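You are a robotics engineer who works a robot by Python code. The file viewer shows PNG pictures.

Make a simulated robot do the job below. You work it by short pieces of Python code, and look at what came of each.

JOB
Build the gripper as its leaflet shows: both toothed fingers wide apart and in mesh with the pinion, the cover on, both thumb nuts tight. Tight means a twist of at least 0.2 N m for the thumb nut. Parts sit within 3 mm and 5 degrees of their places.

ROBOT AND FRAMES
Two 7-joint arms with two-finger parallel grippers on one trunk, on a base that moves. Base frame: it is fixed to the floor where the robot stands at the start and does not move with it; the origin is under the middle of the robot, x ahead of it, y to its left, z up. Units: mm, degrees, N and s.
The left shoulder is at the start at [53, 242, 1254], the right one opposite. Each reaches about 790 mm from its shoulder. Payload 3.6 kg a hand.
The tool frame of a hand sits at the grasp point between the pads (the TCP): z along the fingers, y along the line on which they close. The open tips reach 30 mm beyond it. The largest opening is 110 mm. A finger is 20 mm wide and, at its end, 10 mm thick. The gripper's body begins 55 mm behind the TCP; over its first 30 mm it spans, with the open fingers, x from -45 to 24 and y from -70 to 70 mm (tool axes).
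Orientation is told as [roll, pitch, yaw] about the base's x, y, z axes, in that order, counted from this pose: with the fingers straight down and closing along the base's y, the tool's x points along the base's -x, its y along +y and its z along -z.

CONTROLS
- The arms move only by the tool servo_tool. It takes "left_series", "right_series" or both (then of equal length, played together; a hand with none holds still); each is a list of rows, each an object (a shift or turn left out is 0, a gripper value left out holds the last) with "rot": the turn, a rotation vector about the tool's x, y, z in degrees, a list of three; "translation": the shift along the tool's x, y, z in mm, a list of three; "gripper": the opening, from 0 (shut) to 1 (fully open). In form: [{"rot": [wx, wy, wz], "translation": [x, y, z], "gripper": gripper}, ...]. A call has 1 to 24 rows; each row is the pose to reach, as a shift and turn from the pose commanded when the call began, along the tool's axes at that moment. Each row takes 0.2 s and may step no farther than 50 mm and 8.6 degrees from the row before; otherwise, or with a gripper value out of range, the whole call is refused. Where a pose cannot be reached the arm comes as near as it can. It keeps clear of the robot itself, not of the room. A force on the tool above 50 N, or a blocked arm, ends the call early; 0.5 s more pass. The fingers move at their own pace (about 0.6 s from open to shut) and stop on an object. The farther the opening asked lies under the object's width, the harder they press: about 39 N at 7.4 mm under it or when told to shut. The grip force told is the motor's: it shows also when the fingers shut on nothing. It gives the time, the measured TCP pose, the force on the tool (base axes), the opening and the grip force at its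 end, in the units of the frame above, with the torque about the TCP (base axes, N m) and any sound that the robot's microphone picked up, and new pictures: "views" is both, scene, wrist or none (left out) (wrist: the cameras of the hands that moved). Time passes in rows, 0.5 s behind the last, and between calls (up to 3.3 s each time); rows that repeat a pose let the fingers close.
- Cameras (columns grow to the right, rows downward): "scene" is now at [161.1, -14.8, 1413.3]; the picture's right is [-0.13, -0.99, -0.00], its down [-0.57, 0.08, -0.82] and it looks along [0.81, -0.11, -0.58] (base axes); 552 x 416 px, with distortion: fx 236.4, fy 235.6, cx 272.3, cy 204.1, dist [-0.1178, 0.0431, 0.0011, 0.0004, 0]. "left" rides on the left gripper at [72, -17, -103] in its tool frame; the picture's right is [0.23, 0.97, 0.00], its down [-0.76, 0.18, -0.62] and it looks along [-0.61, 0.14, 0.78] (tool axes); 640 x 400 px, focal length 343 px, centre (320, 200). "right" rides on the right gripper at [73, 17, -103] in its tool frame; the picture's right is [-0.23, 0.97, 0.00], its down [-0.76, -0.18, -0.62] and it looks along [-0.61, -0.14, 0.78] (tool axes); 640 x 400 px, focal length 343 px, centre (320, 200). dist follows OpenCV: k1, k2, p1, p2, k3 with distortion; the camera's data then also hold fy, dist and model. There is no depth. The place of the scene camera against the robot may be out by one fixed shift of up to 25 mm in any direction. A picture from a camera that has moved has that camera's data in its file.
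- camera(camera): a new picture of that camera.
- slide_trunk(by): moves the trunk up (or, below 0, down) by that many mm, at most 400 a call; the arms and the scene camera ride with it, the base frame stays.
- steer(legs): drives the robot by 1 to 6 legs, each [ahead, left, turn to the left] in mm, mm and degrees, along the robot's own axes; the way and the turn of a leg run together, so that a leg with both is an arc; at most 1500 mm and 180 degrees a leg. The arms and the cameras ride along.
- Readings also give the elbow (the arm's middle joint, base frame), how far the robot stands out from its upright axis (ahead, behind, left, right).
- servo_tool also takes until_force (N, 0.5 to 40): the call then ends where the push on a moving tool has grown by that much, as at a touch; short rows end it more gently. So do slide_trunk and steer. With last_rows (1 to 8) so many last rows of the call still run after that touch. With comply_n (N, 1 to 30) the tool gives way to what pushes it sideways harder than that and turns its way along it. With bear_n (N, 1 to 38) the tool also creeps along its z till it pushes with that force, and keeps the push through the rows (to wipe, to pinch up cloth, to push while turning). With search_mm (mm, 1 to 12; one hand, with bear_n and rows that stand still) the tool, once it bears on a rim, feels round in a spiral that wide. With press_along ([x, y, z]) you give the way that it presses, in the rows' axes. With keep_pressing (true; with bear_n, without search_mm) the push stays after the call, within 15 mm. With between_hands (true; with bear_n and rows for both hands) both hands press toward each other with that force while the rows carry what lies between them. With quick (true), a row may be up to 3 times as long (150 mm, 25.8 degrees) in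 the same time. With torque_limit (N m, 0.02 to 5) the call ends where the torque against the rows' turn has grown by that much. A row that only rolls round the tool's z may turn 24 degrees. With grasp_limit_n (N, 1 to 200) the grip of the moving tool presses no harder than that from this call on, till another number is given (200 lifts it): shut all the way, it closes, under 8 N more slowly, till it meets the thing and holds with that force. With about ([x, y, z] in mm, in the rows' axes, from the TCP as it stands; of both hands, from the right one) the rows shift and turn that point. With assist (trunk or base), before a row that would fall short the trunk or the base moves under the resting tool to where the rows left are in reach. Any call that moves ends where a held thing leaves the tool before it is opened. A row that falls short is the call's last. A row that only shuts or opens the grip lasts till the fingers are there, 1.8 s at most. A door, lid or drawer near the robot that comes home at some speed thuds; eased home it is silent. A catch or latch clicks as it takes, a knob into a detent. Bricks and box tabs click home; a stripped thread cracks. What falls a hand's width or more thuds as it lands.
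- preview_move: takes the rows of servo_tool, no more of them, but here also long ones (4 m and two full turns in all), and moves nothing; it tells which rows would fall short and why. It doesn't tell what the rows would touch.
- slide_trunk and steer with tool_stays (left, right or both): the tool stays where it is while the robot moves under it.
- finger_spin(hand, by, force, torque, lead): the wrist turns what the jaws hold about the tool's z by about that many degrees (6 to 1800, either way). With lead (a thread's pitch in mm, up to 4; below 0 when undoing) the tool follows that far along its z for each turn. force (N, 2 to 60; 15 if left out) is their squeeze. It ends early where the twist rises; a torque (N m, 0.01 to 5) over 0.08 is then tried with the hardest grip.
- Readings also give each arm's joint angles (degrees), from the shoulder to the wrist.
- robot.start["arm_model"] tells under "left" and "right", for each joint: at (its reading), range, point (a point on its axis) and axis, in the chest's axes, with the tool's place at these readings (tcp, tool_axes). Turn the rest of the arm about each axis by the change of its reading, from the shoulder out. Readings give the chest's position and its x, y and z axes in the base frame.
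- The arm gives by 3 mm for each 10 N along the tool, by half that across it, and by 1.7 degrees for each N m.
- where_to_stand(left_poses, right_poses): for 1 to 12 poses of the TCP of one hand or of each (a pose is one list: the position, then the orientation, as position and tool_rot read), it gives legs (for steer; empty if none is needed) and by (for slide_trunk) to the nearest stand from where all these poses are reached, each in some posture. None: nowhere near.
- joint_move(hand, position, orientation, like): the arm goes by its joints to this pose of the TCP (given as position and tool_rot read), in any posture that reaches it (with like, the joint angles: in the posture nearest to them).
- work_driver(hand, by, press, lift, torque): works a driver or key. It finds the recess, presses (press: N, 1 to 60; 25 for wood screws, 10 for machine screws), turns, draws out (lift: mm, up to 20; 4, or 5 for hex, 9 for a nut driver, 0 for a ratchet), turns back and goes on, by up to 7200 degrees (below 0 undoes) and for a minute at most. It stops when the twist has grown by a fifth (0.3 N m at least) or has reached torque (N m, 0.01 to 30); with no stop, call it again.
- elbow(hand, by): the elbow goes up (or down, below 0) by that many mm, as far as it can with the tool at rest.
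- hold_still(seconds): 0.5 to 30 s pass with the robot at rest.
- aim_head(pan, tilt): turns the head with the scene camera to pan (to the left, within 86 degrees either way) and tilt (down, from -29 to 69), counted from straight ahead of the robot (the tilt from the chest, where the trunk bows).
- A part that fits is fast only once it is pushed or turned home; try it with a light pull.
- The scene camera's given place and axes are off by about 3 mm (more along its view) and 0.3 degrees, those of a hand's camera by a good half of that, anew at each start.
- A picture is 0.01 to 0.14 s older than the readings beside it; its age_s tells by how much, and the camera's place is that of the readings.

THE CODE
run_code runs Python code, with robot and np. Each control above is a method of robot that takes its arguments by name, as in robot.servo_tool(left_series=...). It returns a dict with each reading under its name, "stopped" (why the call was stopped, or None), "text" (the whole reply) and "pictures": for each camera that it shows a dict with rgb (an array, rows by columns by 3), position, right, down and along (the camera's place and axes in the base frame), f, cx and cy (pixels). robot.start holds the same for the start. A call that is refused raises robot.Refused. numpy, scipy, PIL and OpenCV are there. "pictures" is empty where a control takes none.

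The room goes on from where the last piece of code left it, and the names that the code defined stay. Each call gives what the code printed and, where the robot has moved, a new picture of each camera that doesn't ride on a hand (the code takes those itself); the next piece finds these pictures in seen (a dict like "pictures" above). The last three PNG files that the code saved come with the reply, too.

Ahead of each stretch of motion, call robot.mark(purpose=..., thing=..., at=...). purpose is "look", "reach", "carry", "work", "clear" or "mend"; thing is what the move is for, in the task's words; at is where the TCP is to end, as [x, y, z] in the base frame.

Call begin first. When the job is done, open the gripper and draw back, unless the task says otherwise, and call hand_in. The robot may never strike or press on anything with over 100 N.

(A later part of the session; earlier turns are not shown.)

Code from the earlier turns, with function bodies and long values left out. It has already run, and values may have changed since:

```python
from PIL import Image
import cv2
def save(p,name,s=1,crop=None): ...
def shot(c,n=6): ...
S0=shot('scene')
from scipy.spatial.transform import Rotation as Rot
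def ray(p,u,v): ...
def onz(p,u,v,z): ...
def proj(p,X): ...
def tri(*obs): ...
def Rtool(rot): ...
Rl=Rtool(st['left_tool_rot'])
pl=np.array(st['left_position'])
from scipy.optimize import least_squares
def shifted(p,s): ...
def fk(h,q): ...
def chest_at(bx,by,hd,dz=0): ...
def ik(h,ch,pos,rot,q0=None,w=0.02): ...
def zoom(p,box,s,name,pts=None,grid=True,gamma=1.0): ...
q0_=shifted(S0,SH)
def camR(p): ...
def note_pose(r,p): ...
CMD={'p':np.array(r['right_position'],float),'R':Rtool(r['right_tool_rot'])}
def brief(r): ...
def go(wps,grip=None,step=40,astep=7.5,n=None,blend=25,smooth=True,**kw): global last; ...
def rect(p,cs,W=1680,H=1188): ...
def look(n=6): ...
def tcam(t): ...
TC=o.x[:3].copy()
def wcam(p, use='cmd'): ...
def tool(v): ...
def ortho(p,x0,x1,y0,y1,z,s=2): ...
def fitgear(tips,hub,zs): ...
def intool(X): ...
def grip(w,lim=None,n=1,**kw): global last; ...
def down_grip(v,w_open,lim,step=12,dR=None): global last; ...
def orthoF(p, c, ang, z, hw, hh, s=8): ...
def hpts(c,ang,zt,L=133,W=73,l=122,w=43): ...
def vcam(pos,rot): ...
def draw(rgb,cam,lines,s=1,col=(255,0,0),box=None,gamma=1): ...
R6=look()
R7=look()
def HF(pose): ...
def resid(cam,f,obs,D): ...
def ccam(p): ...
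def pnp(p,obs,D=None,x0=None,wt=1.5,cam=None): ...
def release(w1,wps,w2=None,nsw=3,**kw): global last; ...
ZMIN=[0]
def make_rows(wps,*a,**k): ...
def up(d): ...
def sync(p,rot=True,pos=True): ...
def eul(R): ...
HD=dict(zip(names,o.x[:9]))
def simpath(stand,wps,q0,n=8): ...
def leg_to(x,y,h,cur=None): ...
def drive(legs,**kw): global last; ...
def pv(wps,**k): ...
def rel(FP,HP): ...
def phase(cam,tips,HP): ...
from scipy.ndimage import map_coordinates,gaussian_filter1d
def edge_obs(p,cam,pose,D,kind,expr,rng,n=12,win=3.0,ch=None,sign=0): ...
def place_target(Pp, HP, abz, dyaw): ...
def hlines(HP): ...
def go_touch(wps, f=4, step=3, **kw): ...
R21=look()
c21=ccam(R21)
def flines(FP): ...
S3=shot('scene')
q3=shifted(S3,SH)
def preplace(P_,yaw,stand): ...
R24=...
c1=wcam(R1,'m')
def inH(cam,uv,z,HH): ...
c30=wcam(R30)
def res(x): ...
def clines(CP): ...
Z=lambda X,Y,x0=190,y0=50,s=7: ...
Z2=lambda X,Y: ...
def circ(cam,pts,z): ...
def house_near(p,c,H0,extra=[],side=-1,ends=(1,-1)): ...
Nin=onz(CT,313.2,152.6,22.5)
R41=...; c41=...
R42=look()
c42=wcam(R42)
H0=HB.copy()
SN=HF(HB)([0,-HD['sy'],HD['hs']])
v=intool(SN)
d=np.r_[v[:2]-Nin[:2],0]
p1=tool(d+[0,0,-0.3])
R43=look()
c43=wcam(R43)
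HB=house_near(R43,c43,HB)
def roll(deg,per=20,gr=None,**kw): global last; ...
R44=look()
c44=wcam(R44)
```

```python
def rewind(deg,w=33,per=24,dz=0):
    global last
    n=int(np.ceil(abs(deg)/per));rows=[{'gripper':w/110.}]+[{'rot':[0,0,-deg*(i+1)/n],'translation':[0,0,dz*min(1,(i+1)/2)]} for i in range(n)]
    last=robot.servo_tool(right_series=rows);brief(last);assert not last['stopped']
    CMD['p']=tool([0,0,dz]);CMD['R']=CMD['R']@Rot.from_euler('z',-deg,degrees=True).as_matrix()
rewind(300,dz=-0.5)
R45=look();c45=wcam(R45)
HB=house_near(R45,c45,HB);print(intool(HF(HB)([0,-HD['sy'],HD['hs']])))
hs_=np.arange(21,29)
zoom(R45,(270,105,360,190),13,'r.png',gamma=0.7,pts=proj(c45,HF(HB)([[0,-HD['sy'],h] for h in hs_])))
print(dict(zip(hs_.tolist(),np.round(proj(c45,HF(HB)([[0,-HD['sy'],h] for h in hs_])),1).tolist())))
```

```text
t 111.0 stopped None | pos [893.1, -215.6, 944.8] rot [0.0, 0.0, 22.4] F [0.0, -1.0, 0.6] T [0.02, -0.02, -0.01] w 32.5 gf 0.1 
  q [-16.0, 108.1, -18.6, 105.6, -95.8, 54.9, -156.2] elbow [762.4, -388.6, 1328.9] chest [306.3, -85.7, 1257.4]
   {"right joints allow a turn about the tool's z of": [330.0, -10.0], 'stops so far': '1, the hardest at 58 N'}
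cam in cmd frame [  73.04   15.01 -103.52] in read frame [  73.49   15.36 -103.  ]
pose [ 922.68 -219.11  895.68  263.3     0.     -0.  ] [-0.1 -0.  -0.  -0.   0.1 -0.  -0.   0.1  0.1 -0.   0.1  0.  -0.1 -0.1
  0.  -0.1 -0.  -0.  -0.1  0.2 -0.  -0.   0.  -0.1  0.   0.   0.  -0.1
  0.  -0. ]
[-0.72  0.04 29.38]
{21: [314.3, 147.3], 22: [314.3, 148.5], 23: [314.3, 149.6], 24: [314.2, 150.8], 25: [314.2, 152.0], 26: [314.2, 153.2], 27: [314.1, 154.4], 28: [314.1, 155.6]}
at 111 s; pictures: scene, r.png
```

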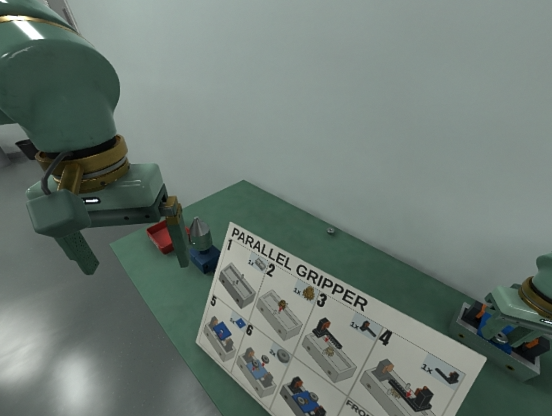

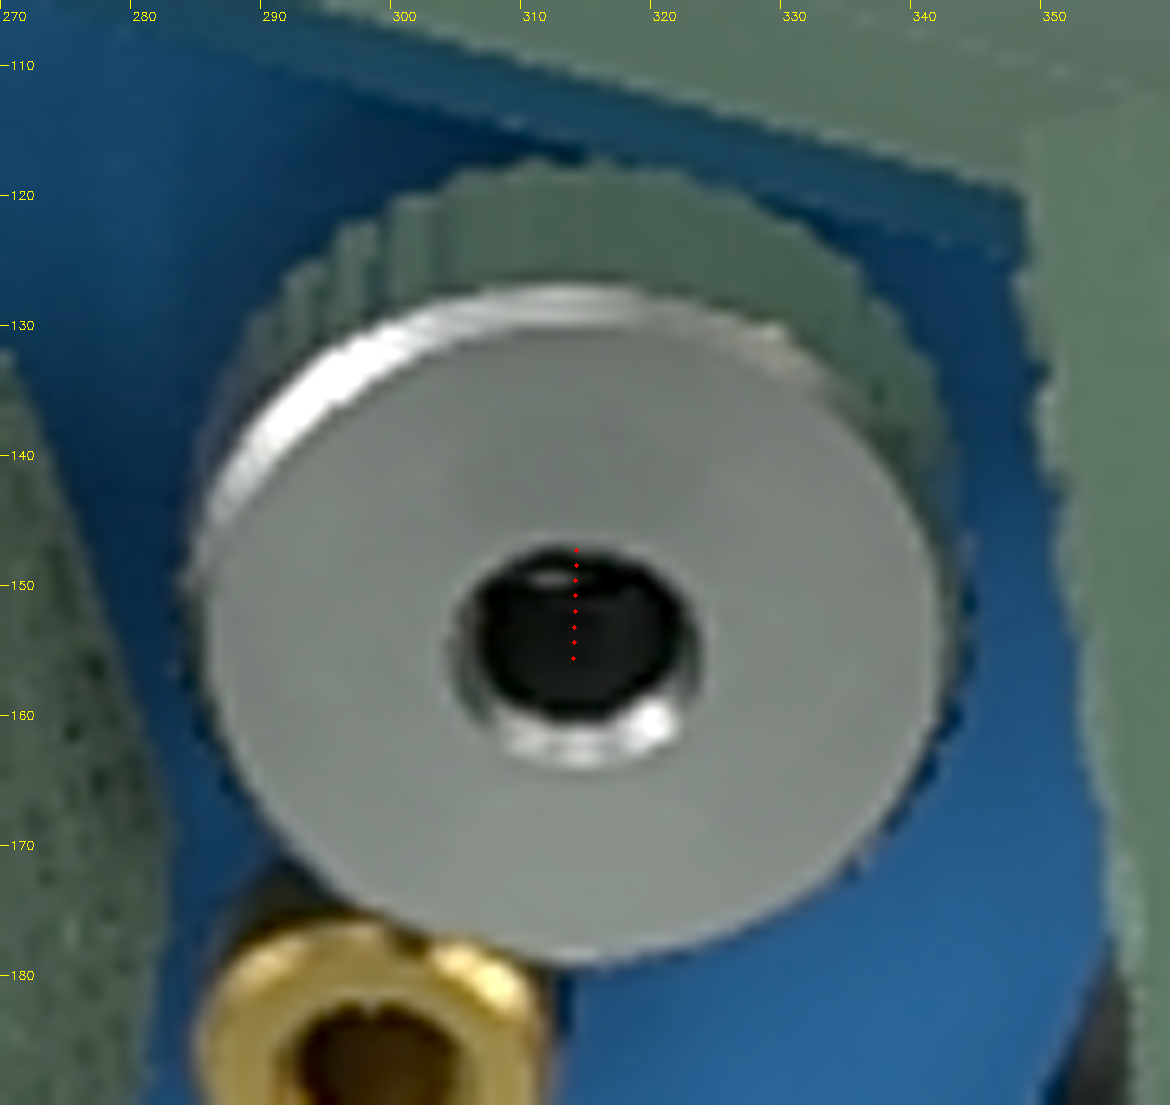

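```python
def stroke(deg=300,per=22,shift=(0,0,0),lim=20,tq=0.13,bear=2):
    global last
    n=int(np.ceil(deg/per));s=[float(x) for x in shift]
    rows=[{'translation':s,'gripper':0}]+[{'rot':[0,0,deg*(i+1)/n],'translation':s} for i in range(n)]
    if np.linalg.norm(s)>0: rows=[{'translation':s}]+rows
    y0=last['right_tool_rot'][2];z0=last['right_position'][2]
    last=robot.servo_tool(right_series=rows,bear_n=bear,torque_limit=tq,grasp_limit_n=lim);brief(last)
    CMD['p']=tool([s[0],s[1],0])+[0,0,last['right_position'][2]-z0]
    if last['stopped']: CMD['R']=Rot.from_euler('z',last['right_tool_rot'][2]-y0,degrees=True).as_matrix()@CMD['R']
    else: CMD['R']=CMD['R']@Rot.from_euler('z',deg,degrees=True).as_matrix()
def stroke2(deg=300,per=22,shift=(0,0,0),lim=20,tq=0.13,lead=1.0):
    # grip, then turn while following the thread's lead
    global last
    n=int(np.ceil(deg/per));s=np.array(shift,float)
    rows=[{'translation':s.tolist(),'gripper':0}]+[{'rot':[0,0,deg*(i+1)/n],'translation':(s+[0,0,lead*deg*(i+1)/n/360]).tolist()} for i in range(n)]
    if np.linalg.norm(s)>0: rows=[{'translation':s.tolist()}]+rows
    y0=last['right_tool_rot'][2]
    last=robot.servo_tool(right_series=rows,torque_limit=tq,grasp_limit_n=lim);brief(last)
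    d=(y0-last['right_tool_rot'][2]+10)%360-10 if last['stopped'] else deg
    CMD['p']=tool(s+[0,0,lead*d/360]);CMD['R']=CMD['R']@Rot.from_euler('z',d,degrees=True).as_matrix();return d
def nut_h(p,c,H,side=-1,ref=None):
    # image shift of the nut's face against the reference picture, then its height on the stud's axis
    g=lambda q:cv2.resize(q['rgb'][...,0],None,fx=5,fy=5,interpolation=cv2.INTER_CUBIC)
    T=g(R45)[140*5:172*5,298*5:331*5];I=g(p)[125*5:187*5,285*5:345*5]
    _,m,_,loc=cv2.minMaxLoc(cv2.matchTemplate(I,T,cv2.TM_CCOEFF_NORMED))
    uv=np.array([314.3+(loc[0]/5+285-298),155.4+(loc[1]/5+125-140)])
    hs_=np.arange(15,35,.05);pv_=proj(c,HF(H)([[0,side*HD['sy'],h] for h in hs_]))
    i=np.argmin(np.linalg.norm(pv_-uv,axis=1));print('nut uv',uv,'match %.2f'%m,'height %.2f'%hs_[i],'du %.1f'%(uv[0]-pv_[i,0]));return hs_[i]
stroke2(300,shift=(-0.5,0.3,0))
if not last['stopped']:
    rewind(300)
    R46=look();c46=wcam(R46)
    HB=house_near(R46,c46,HB);print(intool(HF(HB)([0,-HD['sy'],HD['hs']])));nut_h(R46,c46,HB)
    zoom(R46,(270,105,360,190),10,'r.png',gamma=0.7)
```

```text
t 115.1 stopped None | pos [892.7, -214.8, 943.1] rot [0.0, -0.1, 82.0] F [-0.6, -0.7, 1.3] T [-0.01, -0.07, 0.0] w 24.5 gf 18.1 
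  q [2.6, 97.7, -27.7, 105.5, -109.2, 68.9, 141.2] elbow [752.1, -417.9, 1284.3] chest [306.1, -85.8, 1257.4]
   {"right joints allow a turn about the tool's z of": [30.0, -310.0], 'stops so far': '1, the hardest at 58 N'}
t 118.6 stopped None | pos [893.1, -215.4, 941.8] rot [0.3, -0.2, 22.3] F [-0.1, -0.4, -0.3] T [0.01, -0.01, 0.0] w 32.6 gf 0.0 
  q [-17.1, 108.3, -18.0, 105.4, -95.5, 54.0, -155.9] elbow [762.3, -384.2, 1327.8] chest [306.4, -85.7, 1257.6]
   {"right joints allow a turn about the tool's z of": [330.0, -10.0], 'stops so far': '1, the hardest at 58 N'}
cam in cmd frame [  72.22   15.58 -100.35] in read frame [  71.91   16.45 -102.17]
pose [ 922.29 -219.37  896.57  263.36   -0.      0.  ] [-0.1  0.  -0.1  0.   0.1  0.   0.   0.1  0.   0.  -0.1 -0.1 -0.1  0.1
  0.   0.   0.1  0.1  0.  -0.3 -0.1  0.1 -0.1 -0.   0.1  0.1 -0.  -0.
 -0.   0. ]
[ 0.26 -0.39 27.66]
nut uv [313.1 154.8] match 0.98 height 27.05 du 0.6
at 119 s; pictures: scene, r.png
```

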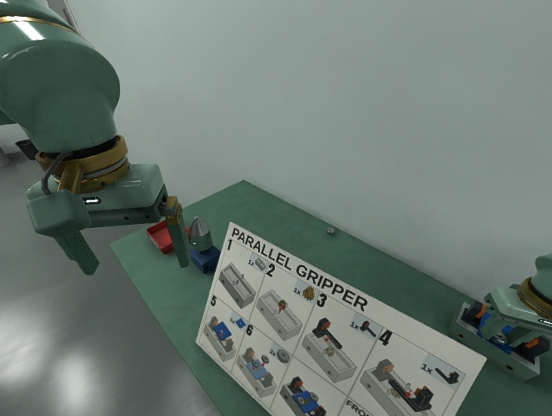

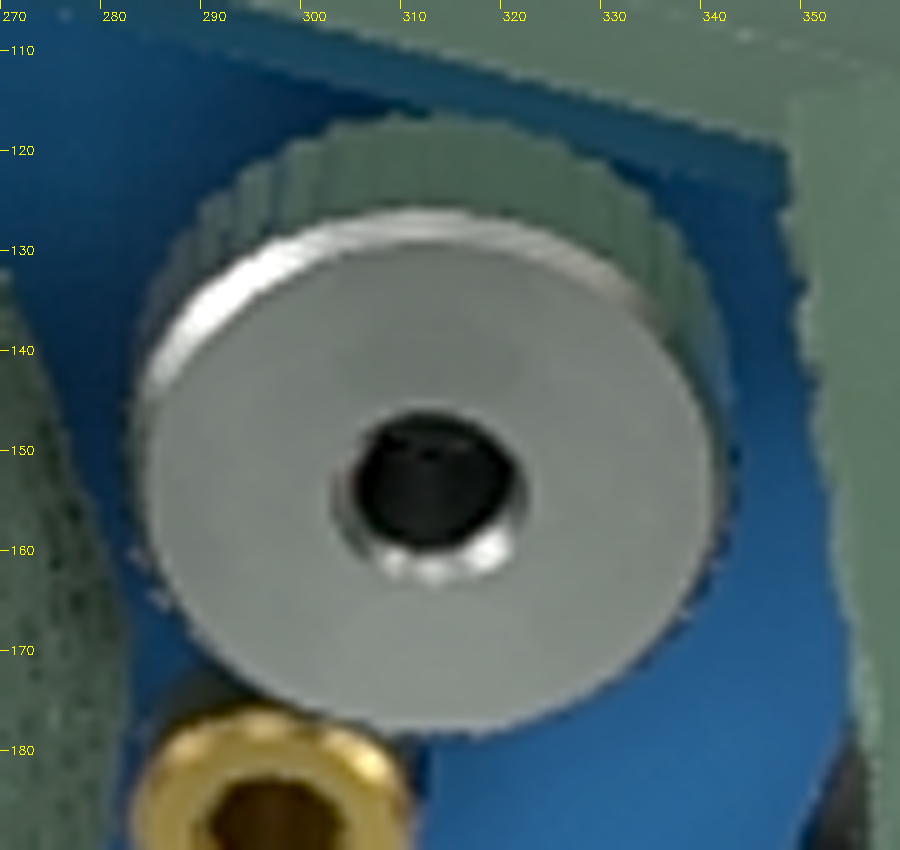

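```python
for k in range(6):
    v=intool(HF(HB)([0,-HD['sy'],HD['hs']]));tip=HD['hs']+v[2]-30
    sh=np.r_[np.clip(0.5*(v[:2]-[-0.1,-0.3]),-.5,.5),min(0,tip-16.0)]
    if np.linalg.norm(sh)<0.35: sh=np.zeros(3)
    print('tips above rim %.1f'%tip,sh)
    d=stroke2(310,shift=sh)
    if last['stopped']: print('turned',d);break
    rewind(310,dz=min(0,tip-sh[2]-0.86-16.0))
    Rk=look(4);ck=wcam(Rk);HB=house_near(Rk,ck,HB);h=nut_h(Rk,ck,HB)
Rk=look(4);zoom(Rk,(140,0,500,250),4,'r.png',gamma=0.7)
```

```text
tips above rim 16.9 [0. 0. 0.]
t 122.7 stopped None | pos [892.9, -215.3, 941.4] rot [0.0, -0.1, 72.0] F [1.3, 1.3, 0.1] T [0.03, 0.07, 0.01] w 24.6 gf 19.0 
  q [2.3, 97.6, -27.4, 105.4, -109.4, 68.9, 151.1] elbow [752.3, -420.6, 1277.9] chest [306.4, -85.6, 1257.6]
   {"right joints allow a turn about the tool's z of": [20.0, -320.0], 'stops so far': '1, the hardest at 58 N'}
t 126.1 stopped None | pos [893.1, -216.3, 941.1] rot [0.0, -0.1, 22.2] F [-0.1, 0.0, -1.0] T [0.02, 0.01, -0.01] w 32.5 gf 0.1 
  q [-17.7, 108.4, -17.5, 105.4, -95.5, 54.0, -155.6] elbow [762.9, -386.0, 1325.1] chest [306.4, -85.6, 1257.2]
   {"right joints allow a turn about the tool's z of": [330.0, -10.0], 'stops so far': '1, the hardest at 58 N'}
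cam in cmd frame [  72.4    15.66 -101.92] in read frame [  71.96   16.69 -103.53]
pose [ 922.57 -219.13  896.59  263.17    0.     -0.  ] [ 0.   0.   0.   0.   0.  -0.1  0.   0.   0.1 -0.1  0.   0.  -0.1  0.
  0.  -0.1 -0.  -0.1 -0.1 -0.1  0.2  0.3  0.1  0.   0.   0.  -0.1 -0.2
  0.  -0. ]
nut uv [313.5 155.4] match 0.99 height 26.10 du 0.2
tips above rim 16.0 [0. 0. 0.]
t 130.2 stopped None | pos [892.5, -214.3, 940.5] rot [-0.1, -0.4, 72.0] F [1.0, 1.5, 0.2] T [-0.02, 0.01, 0.04] w 25.1 gf 17.7 
  q [1.9, 97.7, -27.4, 105.6, -109.3, 68.2, 151.4] elbow [750.2, -419.3, 1281.6] chest [306.7, -85.5, 1257.2]
   {"right joints allow a turn about the tool's z of": [20.0, -320.0], 'stops so far': '1, the hardest at 58 N'}
t 133.7 stopped None | pos [893.1, -215.3, 941.6] rot [0.0, 0.1, 22.5] F [-0.3, 0.0, -0.2] T [0.02, -0.02, -0.03] w 33.0 gf 0.1 
  q [-17.2, 108.1, -17.7, 105.4, -95.9, 54.6, -156.0] elbow [765.9, -388.5, 1328.0] chest [306.4, -85.6, 1257.2]
   {"right joints allow a turn about the tool's z of": [330.0, -10.0], 'stops so far': '1, the hardest at 58 N'}
cam in cmd frame [  72.21   16.66 -102.72] in read frame [  72.42   17.15 -103.57]
pose [ 922.92 -219.17  896.27  262.96   -0.     -0.  ] [ 0.1 -0.  -0.1 -0.  -0.1  0.1 -0.  -0.   0.2 -0.1 -0.1  0.1 -0.  -0.
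  0.1 -0.1 -0.2  0.2  0.2  0.1 -0.1 -0.2 -0.1 -0.1 -0.1  0.   0.1  0.
 -0.  -0. ]
nut uv [313.5 154.8] match 0.97 height 25.30 du 0.2
tips above rim 16.3 [0. 0. 0.]
t 137.6 stopped stopped in row 15 (right hand): the torque grew by the amount asked; the commanded pose is now the measured one | pos [893.2, -214.7, 940.7] rot [0.1, 0.1, 120.0] F [-1.3, -0.1, 1.4] T [-0.09, 0.04, -0.11] w 24.7 gf 16.1 
  q [-0.7, 98.0, -25.0, 105.3, -108.9, 68.3, 103.3] elbow [751.8, -419.7, 1283.2] chest [306.2, -85.7, 1257.2]
   {"right joints allow a turn about the tool's z of": [70.0, -280.0], 'stops so far': '1, the hardest at 58 N', 'stopped in row 15 (right hand)': 'the torque grew by the amount asked; the commanded pose is now the measured one'}
turned 262.5
cam in cmd frame [  73.     17.4  -101.84] in read frame [  73.61   18.79 -102.84]
at 138 s; pictures: scene, r.png
```

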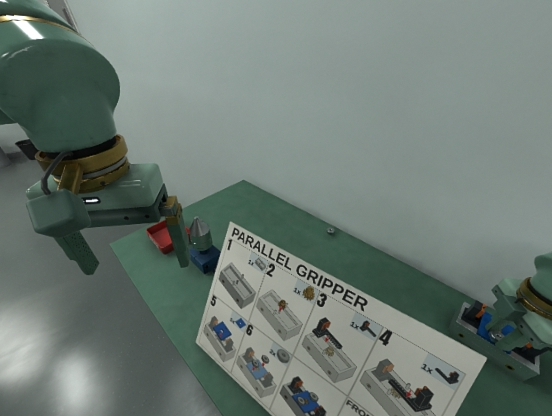

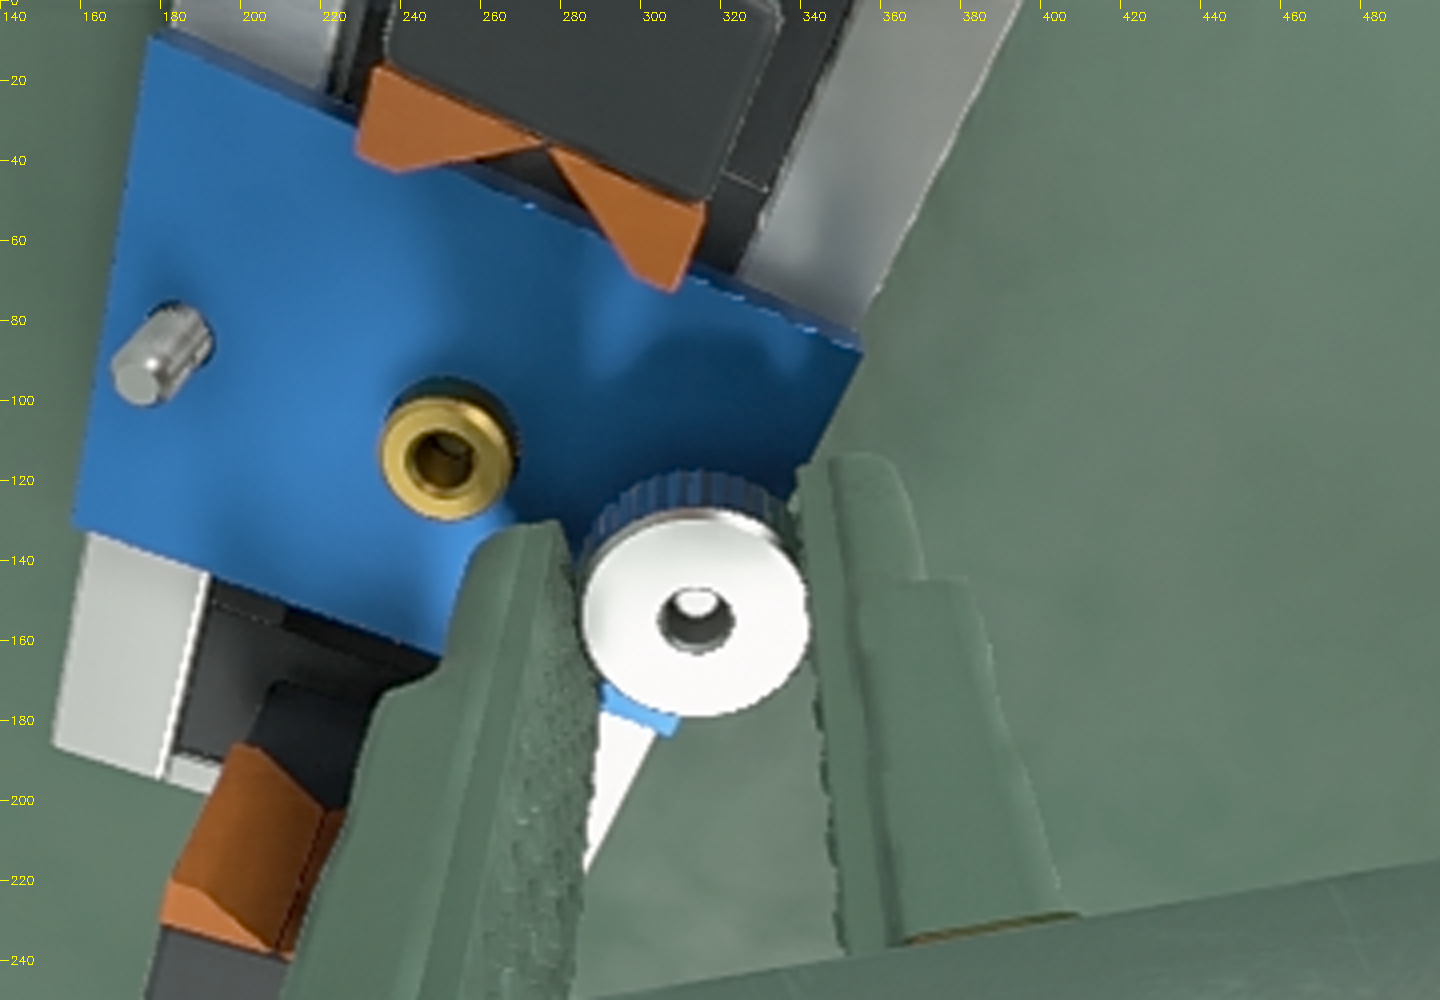

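```python
R47=look();sync(R47,pos=False);c47=ccam(R47)
def fitH(p,c,H0,edges,extra=[],win0=6):
    H=np.array(H0,float)
    for it in range(3):
        eo=sum([edge_obs(p,c,H,HD,k,e,rg,n,win=[win0,3,2][it]) for k,e,rg,n in edges],[])
        o=least_squares(lambda x:resid(c,HF(x),eo+extra*3,HD)+[x[4]*6,x[5]*6],H,loss='soft_l1',f_scale=0.3);H=o.x
    print('pose',H,'rms %.2f'%np.sqrt(np.mean(o.fun**2)));return H
ex=[('p','0,sy,hs',Z(137,386,140,0,4)),('p','-L/2,W/2,0',Z(51,745,140,0,4)),('a','0,-W/2,0',Z(1024,0,140,0,4)),('a','0,-W/2,0',Z(585,873,140,0,4)),('a','0,W/2,0',Z(172,0,140,0,4))]
H47=pnp(R47,ex,x0=HB,wt=6,cam=c47)
Image.fromarray(draw(R47['rgb'],c47,hlines(H47),5,box=(140,0,440,230),gamma=0.7)).save('r2.png')
```

```text
cam in cmd frame [  73.     17.4  -101.84] in read frame [  73.61   18.79 -102.84]
sync [ 892.99 -215.49  941.86] [  0.1    0.06 119.98] cam-derived [  0.11   0.02 119.97]
pose [ 922.19 -218.48  897.03  263.31    0.     -0.04] rms 0.29 [-0.2 -0.3 -0.2  0.5  0.2 -0.1 -0.5  0.  -0.2]
at 138 s; pictures: r2.png
```

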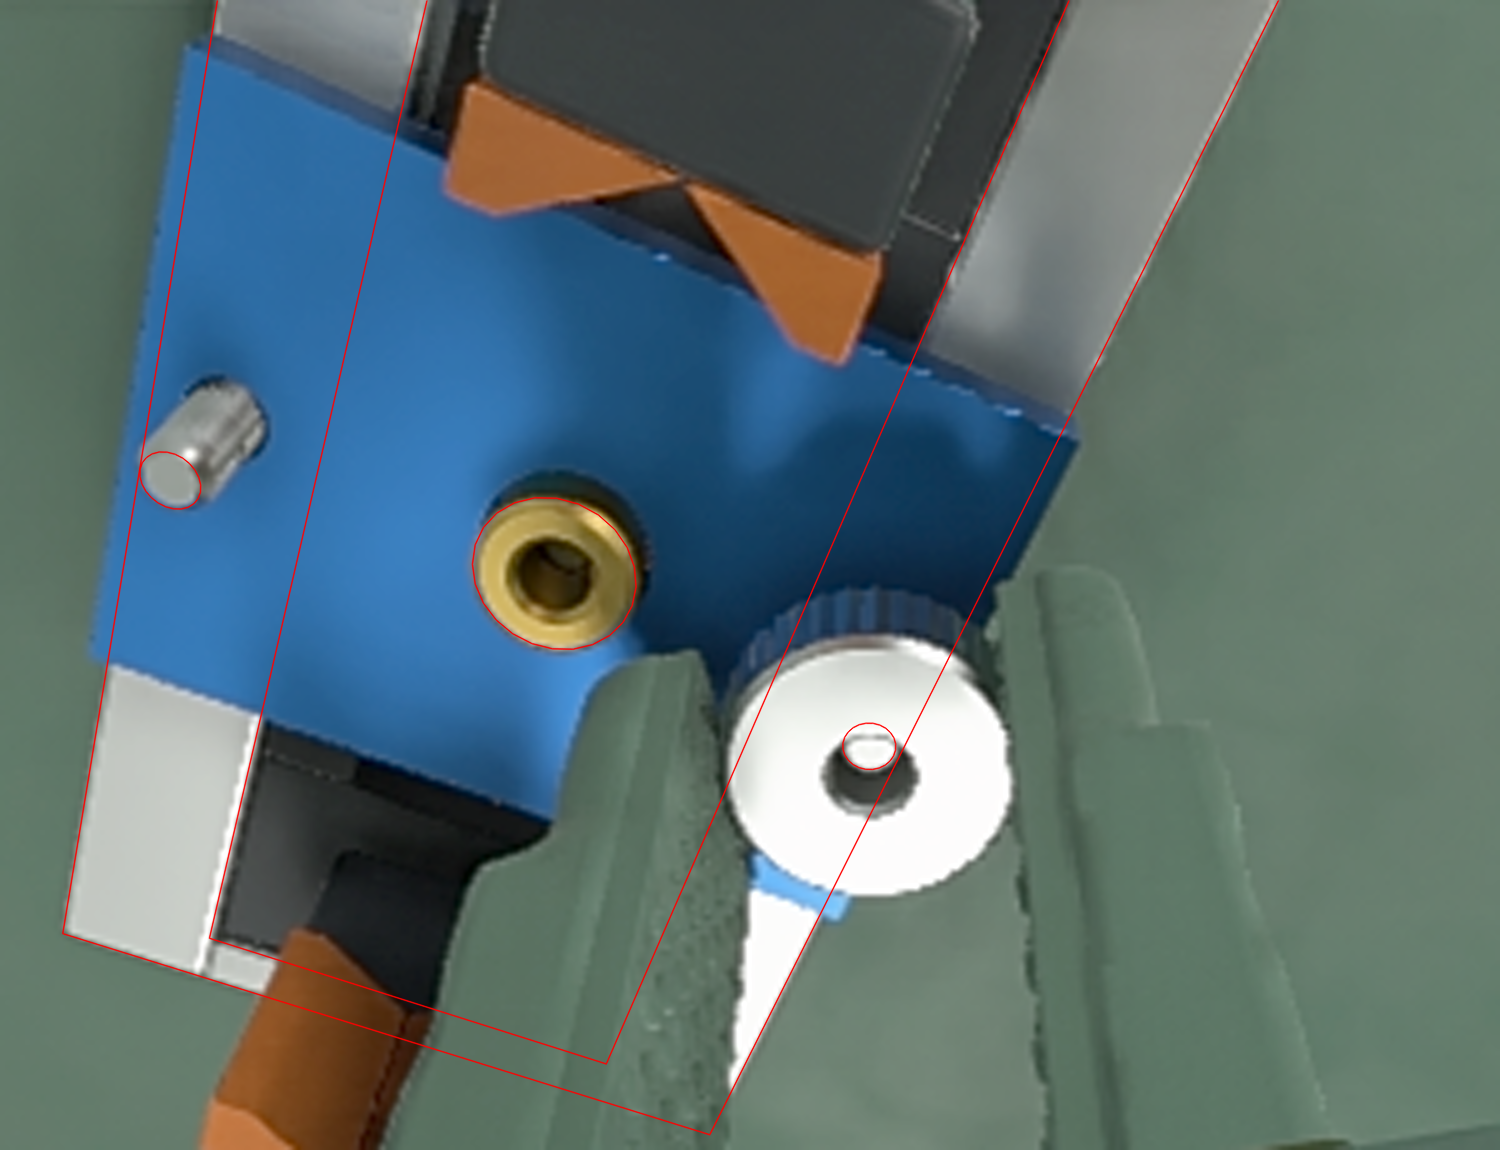

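```python
def tighten(deg,tq,per=2.0):
    global last
    n=int(np.ceil(deg/per));rows=[{'gripper':0}]+[{'rot':[0,0,deg*(i+1)/n]} for i in range(n)]
    y0=last['right_tool_rot'][2]
    last=robot.servo_tool(right_series=rows,torque_limit=tq,grasp_limit_n=40);brief(last)
    d=(y0-last['right_tool_rot'][2]+10)%360-10 if last['stopped'] else deg
    CMD['R']=CMD['R']@Rot.from_euler('z',d,degrees=True).as_matrix();print('turned',d)
tighten(12,0.46)
R48=look();sync(R48,pos=False);c48=ccam(R48)
Image.fromarray(draw(R48['rgb'],c48,hlines(H47),5,box=(140,0,440,230),gamma=0.7)).save('r2.png')
```

```text
t 140.1 stopped None | pos [893.6, -214.6, 940.8] rot [-0.2, -0.1, 108.8] F [0.2, 1.5, -0.3] T [-0.03, -0.01, 0.3] w 24.5 gf 37.4 
  q [0.4, 98.0, -26.1, 105.4, -108.7, 68.0, 114.5] elbow [752.2, -416.6, 1283.7] chest [306.6, -85.6, 1257.2]
   {"right joints allow a turn about the tool's z of": [50.0, -290.0], 'stops so far': '1, the hardest at 58 N'}
turned 12
cam in cmd frame [  73.2    16.4  -101.92] in read frame [  73.29   17.79 -103.29]
sync [ 892.99 -215.49  941.86] [ -0.13  -0.14 108.74] cam-derived [ -0.07  -0.19 108.69]
at 140 s; pictures: scene, r2.png
```

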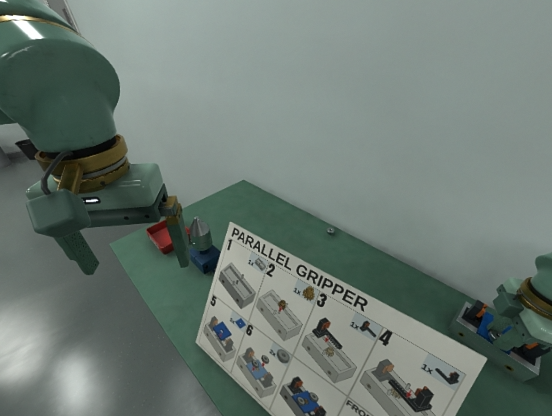

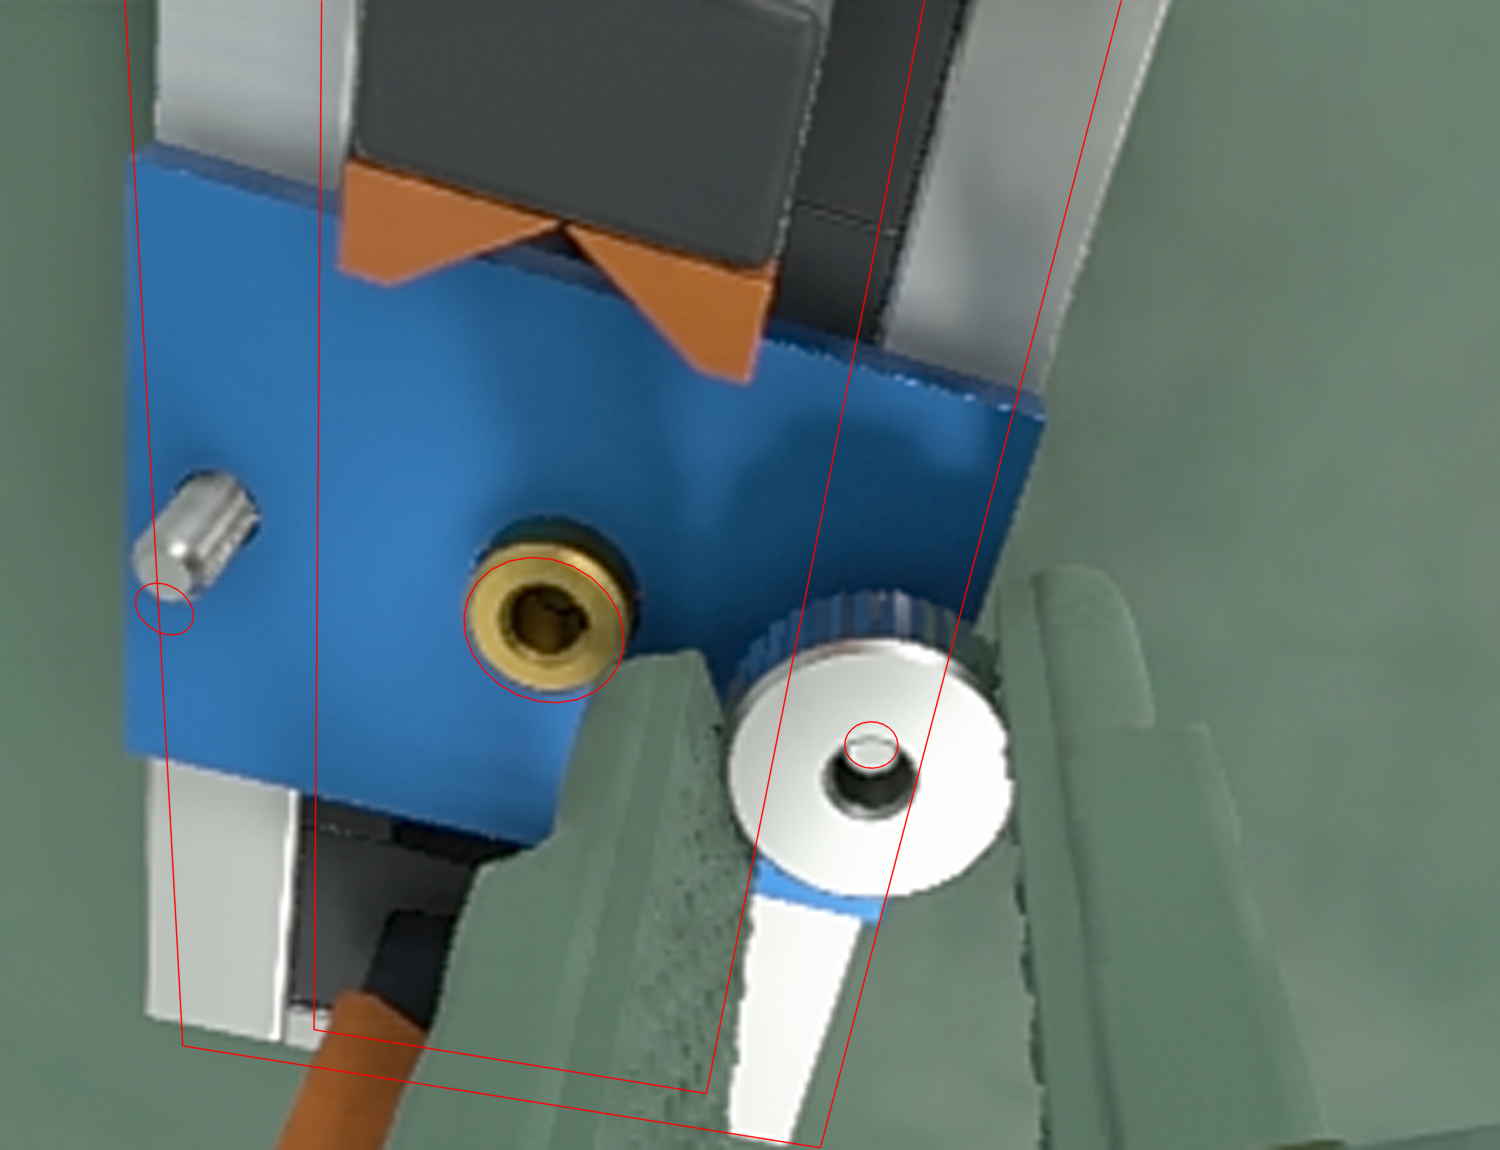

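```python
ex=[('p','0,sy,hs',Z(163,575,140,0,5)),('p','-L/2,W/2,0',Z(146,1017,140,0,5)),('a','0,-W/2,0',Z(1171,0,140,0,5)),('a','0,-W/2,0',Z(790,1143,140,0,5)),('a','0,W/2,0',Z(157,0,140,0,5))]
HB=pnp(R48,ex,x0=H47,wt=6,cam=c48)
ZMIN[0]=940
end=up(62)
robot.mark(purpose='clear',thing='thumb nut',at=end.tolist())
release(33,[(end,CMD['R'])],step=25)
R49=look();c49=wcam(R49)
Image.fromarray(draw(R49['rgb'],c49,hlines(HB),6,box=(160,0,420,200),gamma=0.7)).save('r2.png')
import matplotlib;matplotlib.use('Agg')
```

```text
pose [ 921.81 -220.02  897.49  259.88   -0.     -0.  ] rms 0.08 [ 0.2 -0.  -0.   0.1 -0.   0.1  0.1 -0.  -0. ]
t 141.7 stopped None | pos [892.8, -215.8, 1002.5] rot [-0.2, -0.1, 108.1] F [-1.1, -0.3, -0.7] T [0.04, 0.0, 0.05] w 33.2 gf 0.1 
  q [6.8, 107.9, -29.2, 109.0, -99.1, 69.0, 112.3] elbow [739.4, -414.6, 1336.7] chest [306.4, -85.6, 1257.2]
   {"right joints allow a turn about the tool's z of": [60.0, -280.0], 'stops so far': '1, the hardest at 58 N'}
cam in cmd frame [  72.29   17.83 -101.67] in read frame [  72.34   16.61 -102.99]
Traceback (most recent call last):
  File "code81", line 10, in <module>
    import matplotlib;matplotlib.use('Agg')
    ^^^^^^^^^^^^^^^^^
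ModuleNotFoundError: No module named 'matplotlib'
at 142 s; pictures: scene, r2.png
```

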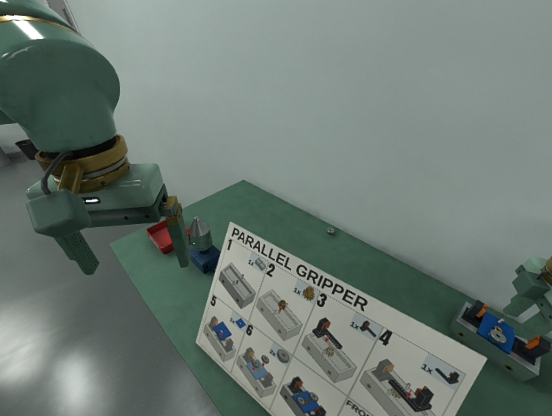

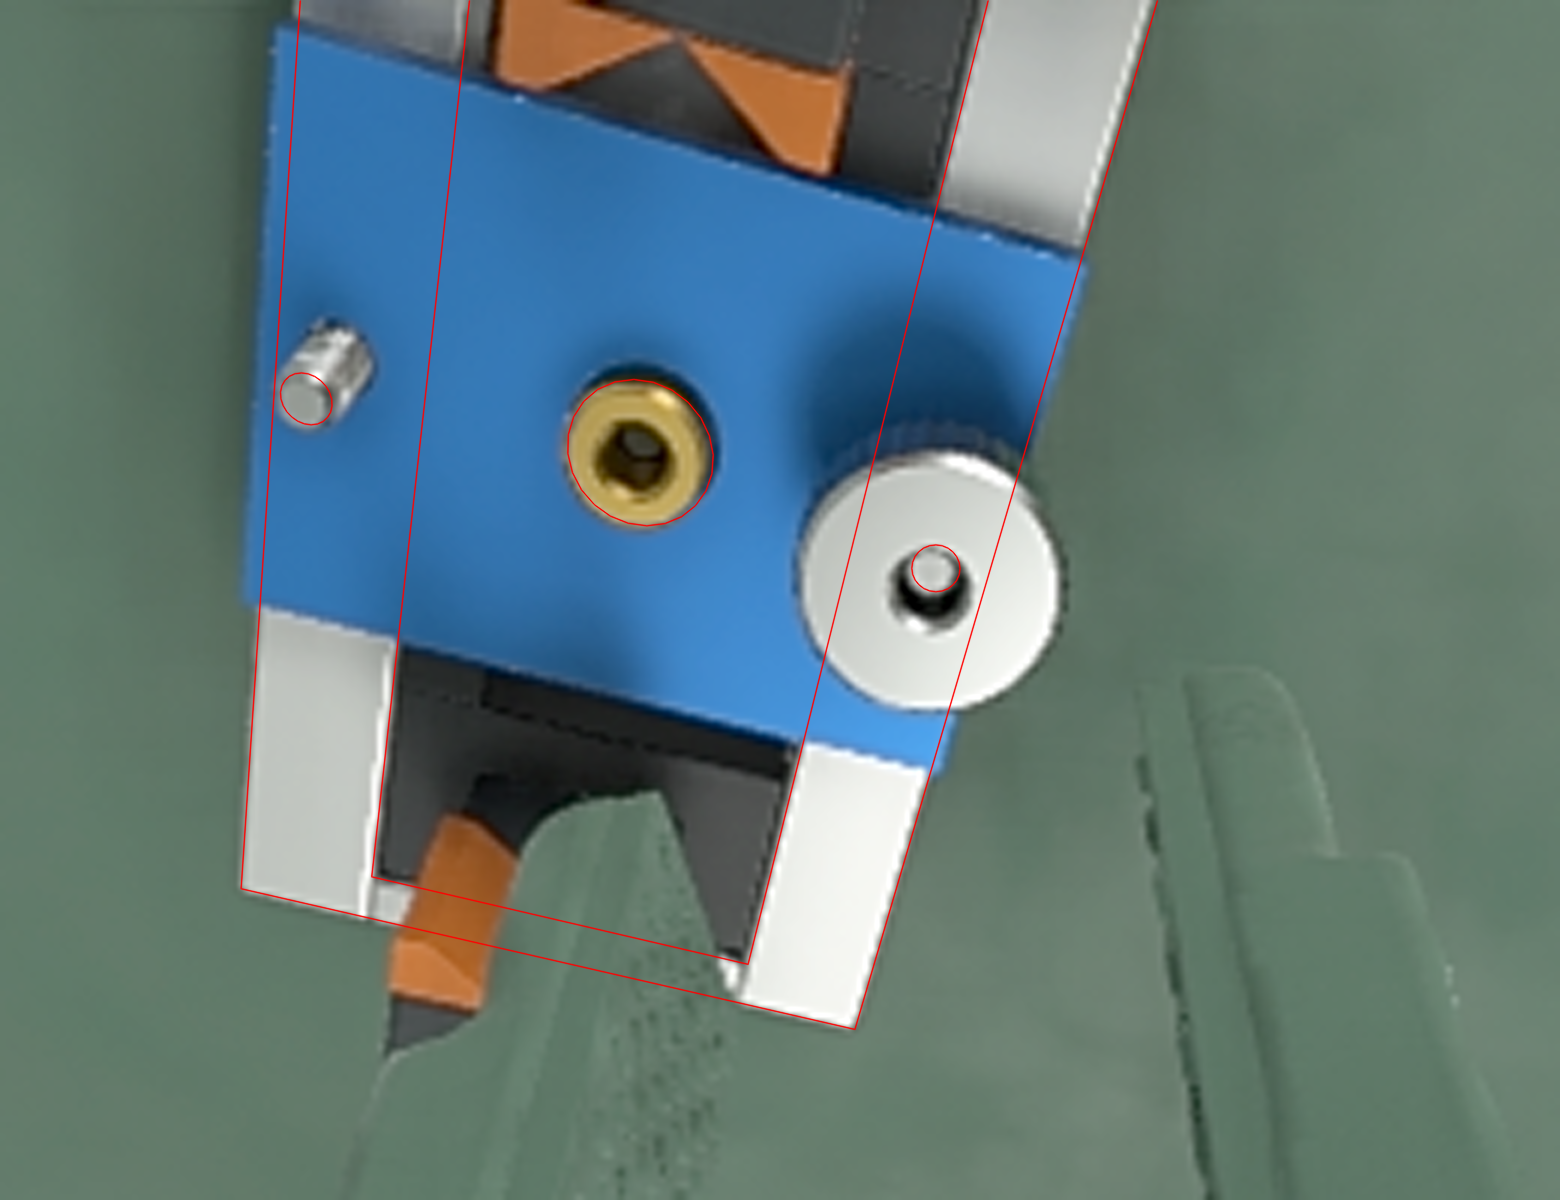

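```python
rows_=[]
for nm,c,y in [('R30',c30,-590),('R30',c30,-640),('R21',c21,450),('R21',c21,600),('R24',wcam(R24),300),('R24',wcam(R24),200),('R1',c1,-450),('R6',wcam(R6),-200),('R7',wcam(R7),-200)]:
    xs=np.arange(-15,60,.5);x0=1047.3+0.05*(y+175)
    pr=np.mean([[map_coordinates(c['rgb'][...,k].astype(float),(proj(c,np.c_[x0+xs+0.053*dy,0*xs+y+dy,0*xs+848])-.5).T[::-1],order=1) for k in range(3)] for dy in range(-20,21,2)],0)
    gr=pr[1]-pr[0];ie=np.argmin(np.gradient(gr));lum=pr[0]
    D=x0+xs[ie]-c['position'][0];H=c['position'][2]-848
    print(nm,'edge',round(x0+xs[ie],1),'D %.0f H %.0f'%(D,H),np.round(lum[ie:ie+72:4]).astype(int))
```

```text
R30 edge 1026.0 D 63 H 211 [ 46  63  64  66  68  70  74 101 114 118 114 110 111 105 105  99  93  94]
R30 edge 1023.0 D 60 H 211 [ 36  60  62  62  64  65  67  86 110 116 118 120 122 123 123 122 123 124]
R21 edge 1078.0 D 168 H 278 [ 64  82  85  88  94 111 136 150 158 164 168 169 170 171 171 172 172 172]
R21 edge 1086.0 D 176 H 278 [ 70  85  86  88  93 110 138 151 157 163 167 169 170 171 171 171 171 171]
R24 edge 1071.0 D 170 H 282 [ 62  84  86  89  96 107 120 133 141 151 157 159 160 161 162 162 162 163]
R24 edge 1066.0 D 165 H 282 [ 59  80  82  85  90 101 111 119 126 133 143 147 149 150 150 151 151 150]
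R1 edge 1034.0 D 209 H 454 [ 53  66  67  68  70  74  88 104 112 117 121 124 128 130 132 132 132 132]
R6 edge 1047.0 D 197 H 236 [ 61  87  91  98 105 114 122 127 130 132 134 135 135 136 136 136 136 136]
R7 edge 1047.0 D 148 H 224 [ 54  75  78  84  93 103 113 121 127 130 132 134 134 134 135 135 135 135]
at 142 s; pictures: none, as the robot has not moved
```

```python
def axdist(q,uv,t):
    o_,d=ray(q,*uv);n=np.array([d[1],-d[0],0]);n/=np.linalg.norm(n);s=((np.array(t)-o_)[:2]@d[:2])/(d[:2]@d[:2])
    return round(float((o_-t)@n),1),round(float(o_[2]+s*d[2]-t[2]))
for uv in [(133.5,83),(128,60),(140,145),(50,153)]: print('left wrist',uv,axdist(q0_,uv,pl))
t21=R21['cmd_p']
for uv in [(470,185),(458,215),(546,244)]: print('right',uv,axdist(q3,uv,t21))
Rt=R21['cmd_R']
zoom(S3,(430,155,552,290),10,'s.png',gamma=0.7,pts=proj(q3,[t21+Rt@np.array(v) for v in [(0,0,0),(0,0,-135),(0,0,-190),TC,TC*[1.33,1.33,1],TC*[1.47,1.47,1]]]))
zoom(S0,(20,100,200,290),7,'s2.png',gamma=0.7,pts=proj(q0_,[pl+Rl@np.array(v) for v in [(0,0,0),(0,0,-135),(72,-17,-103)]]))
```

```text
left wrist (133.5, 83) (45.4, 178)
left wrist (128, 60) (46.0, 196)
left wrist (140, 145) (35.9, 123)
left wrist (50, 153) (-33.5, 134)
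right (470, 185) (-35.6, 175)
right (458, 215) (-28.9, 107)
right (546, 244) (95.9, 128)
at 142 s; pictures: s.png, s2.png
```

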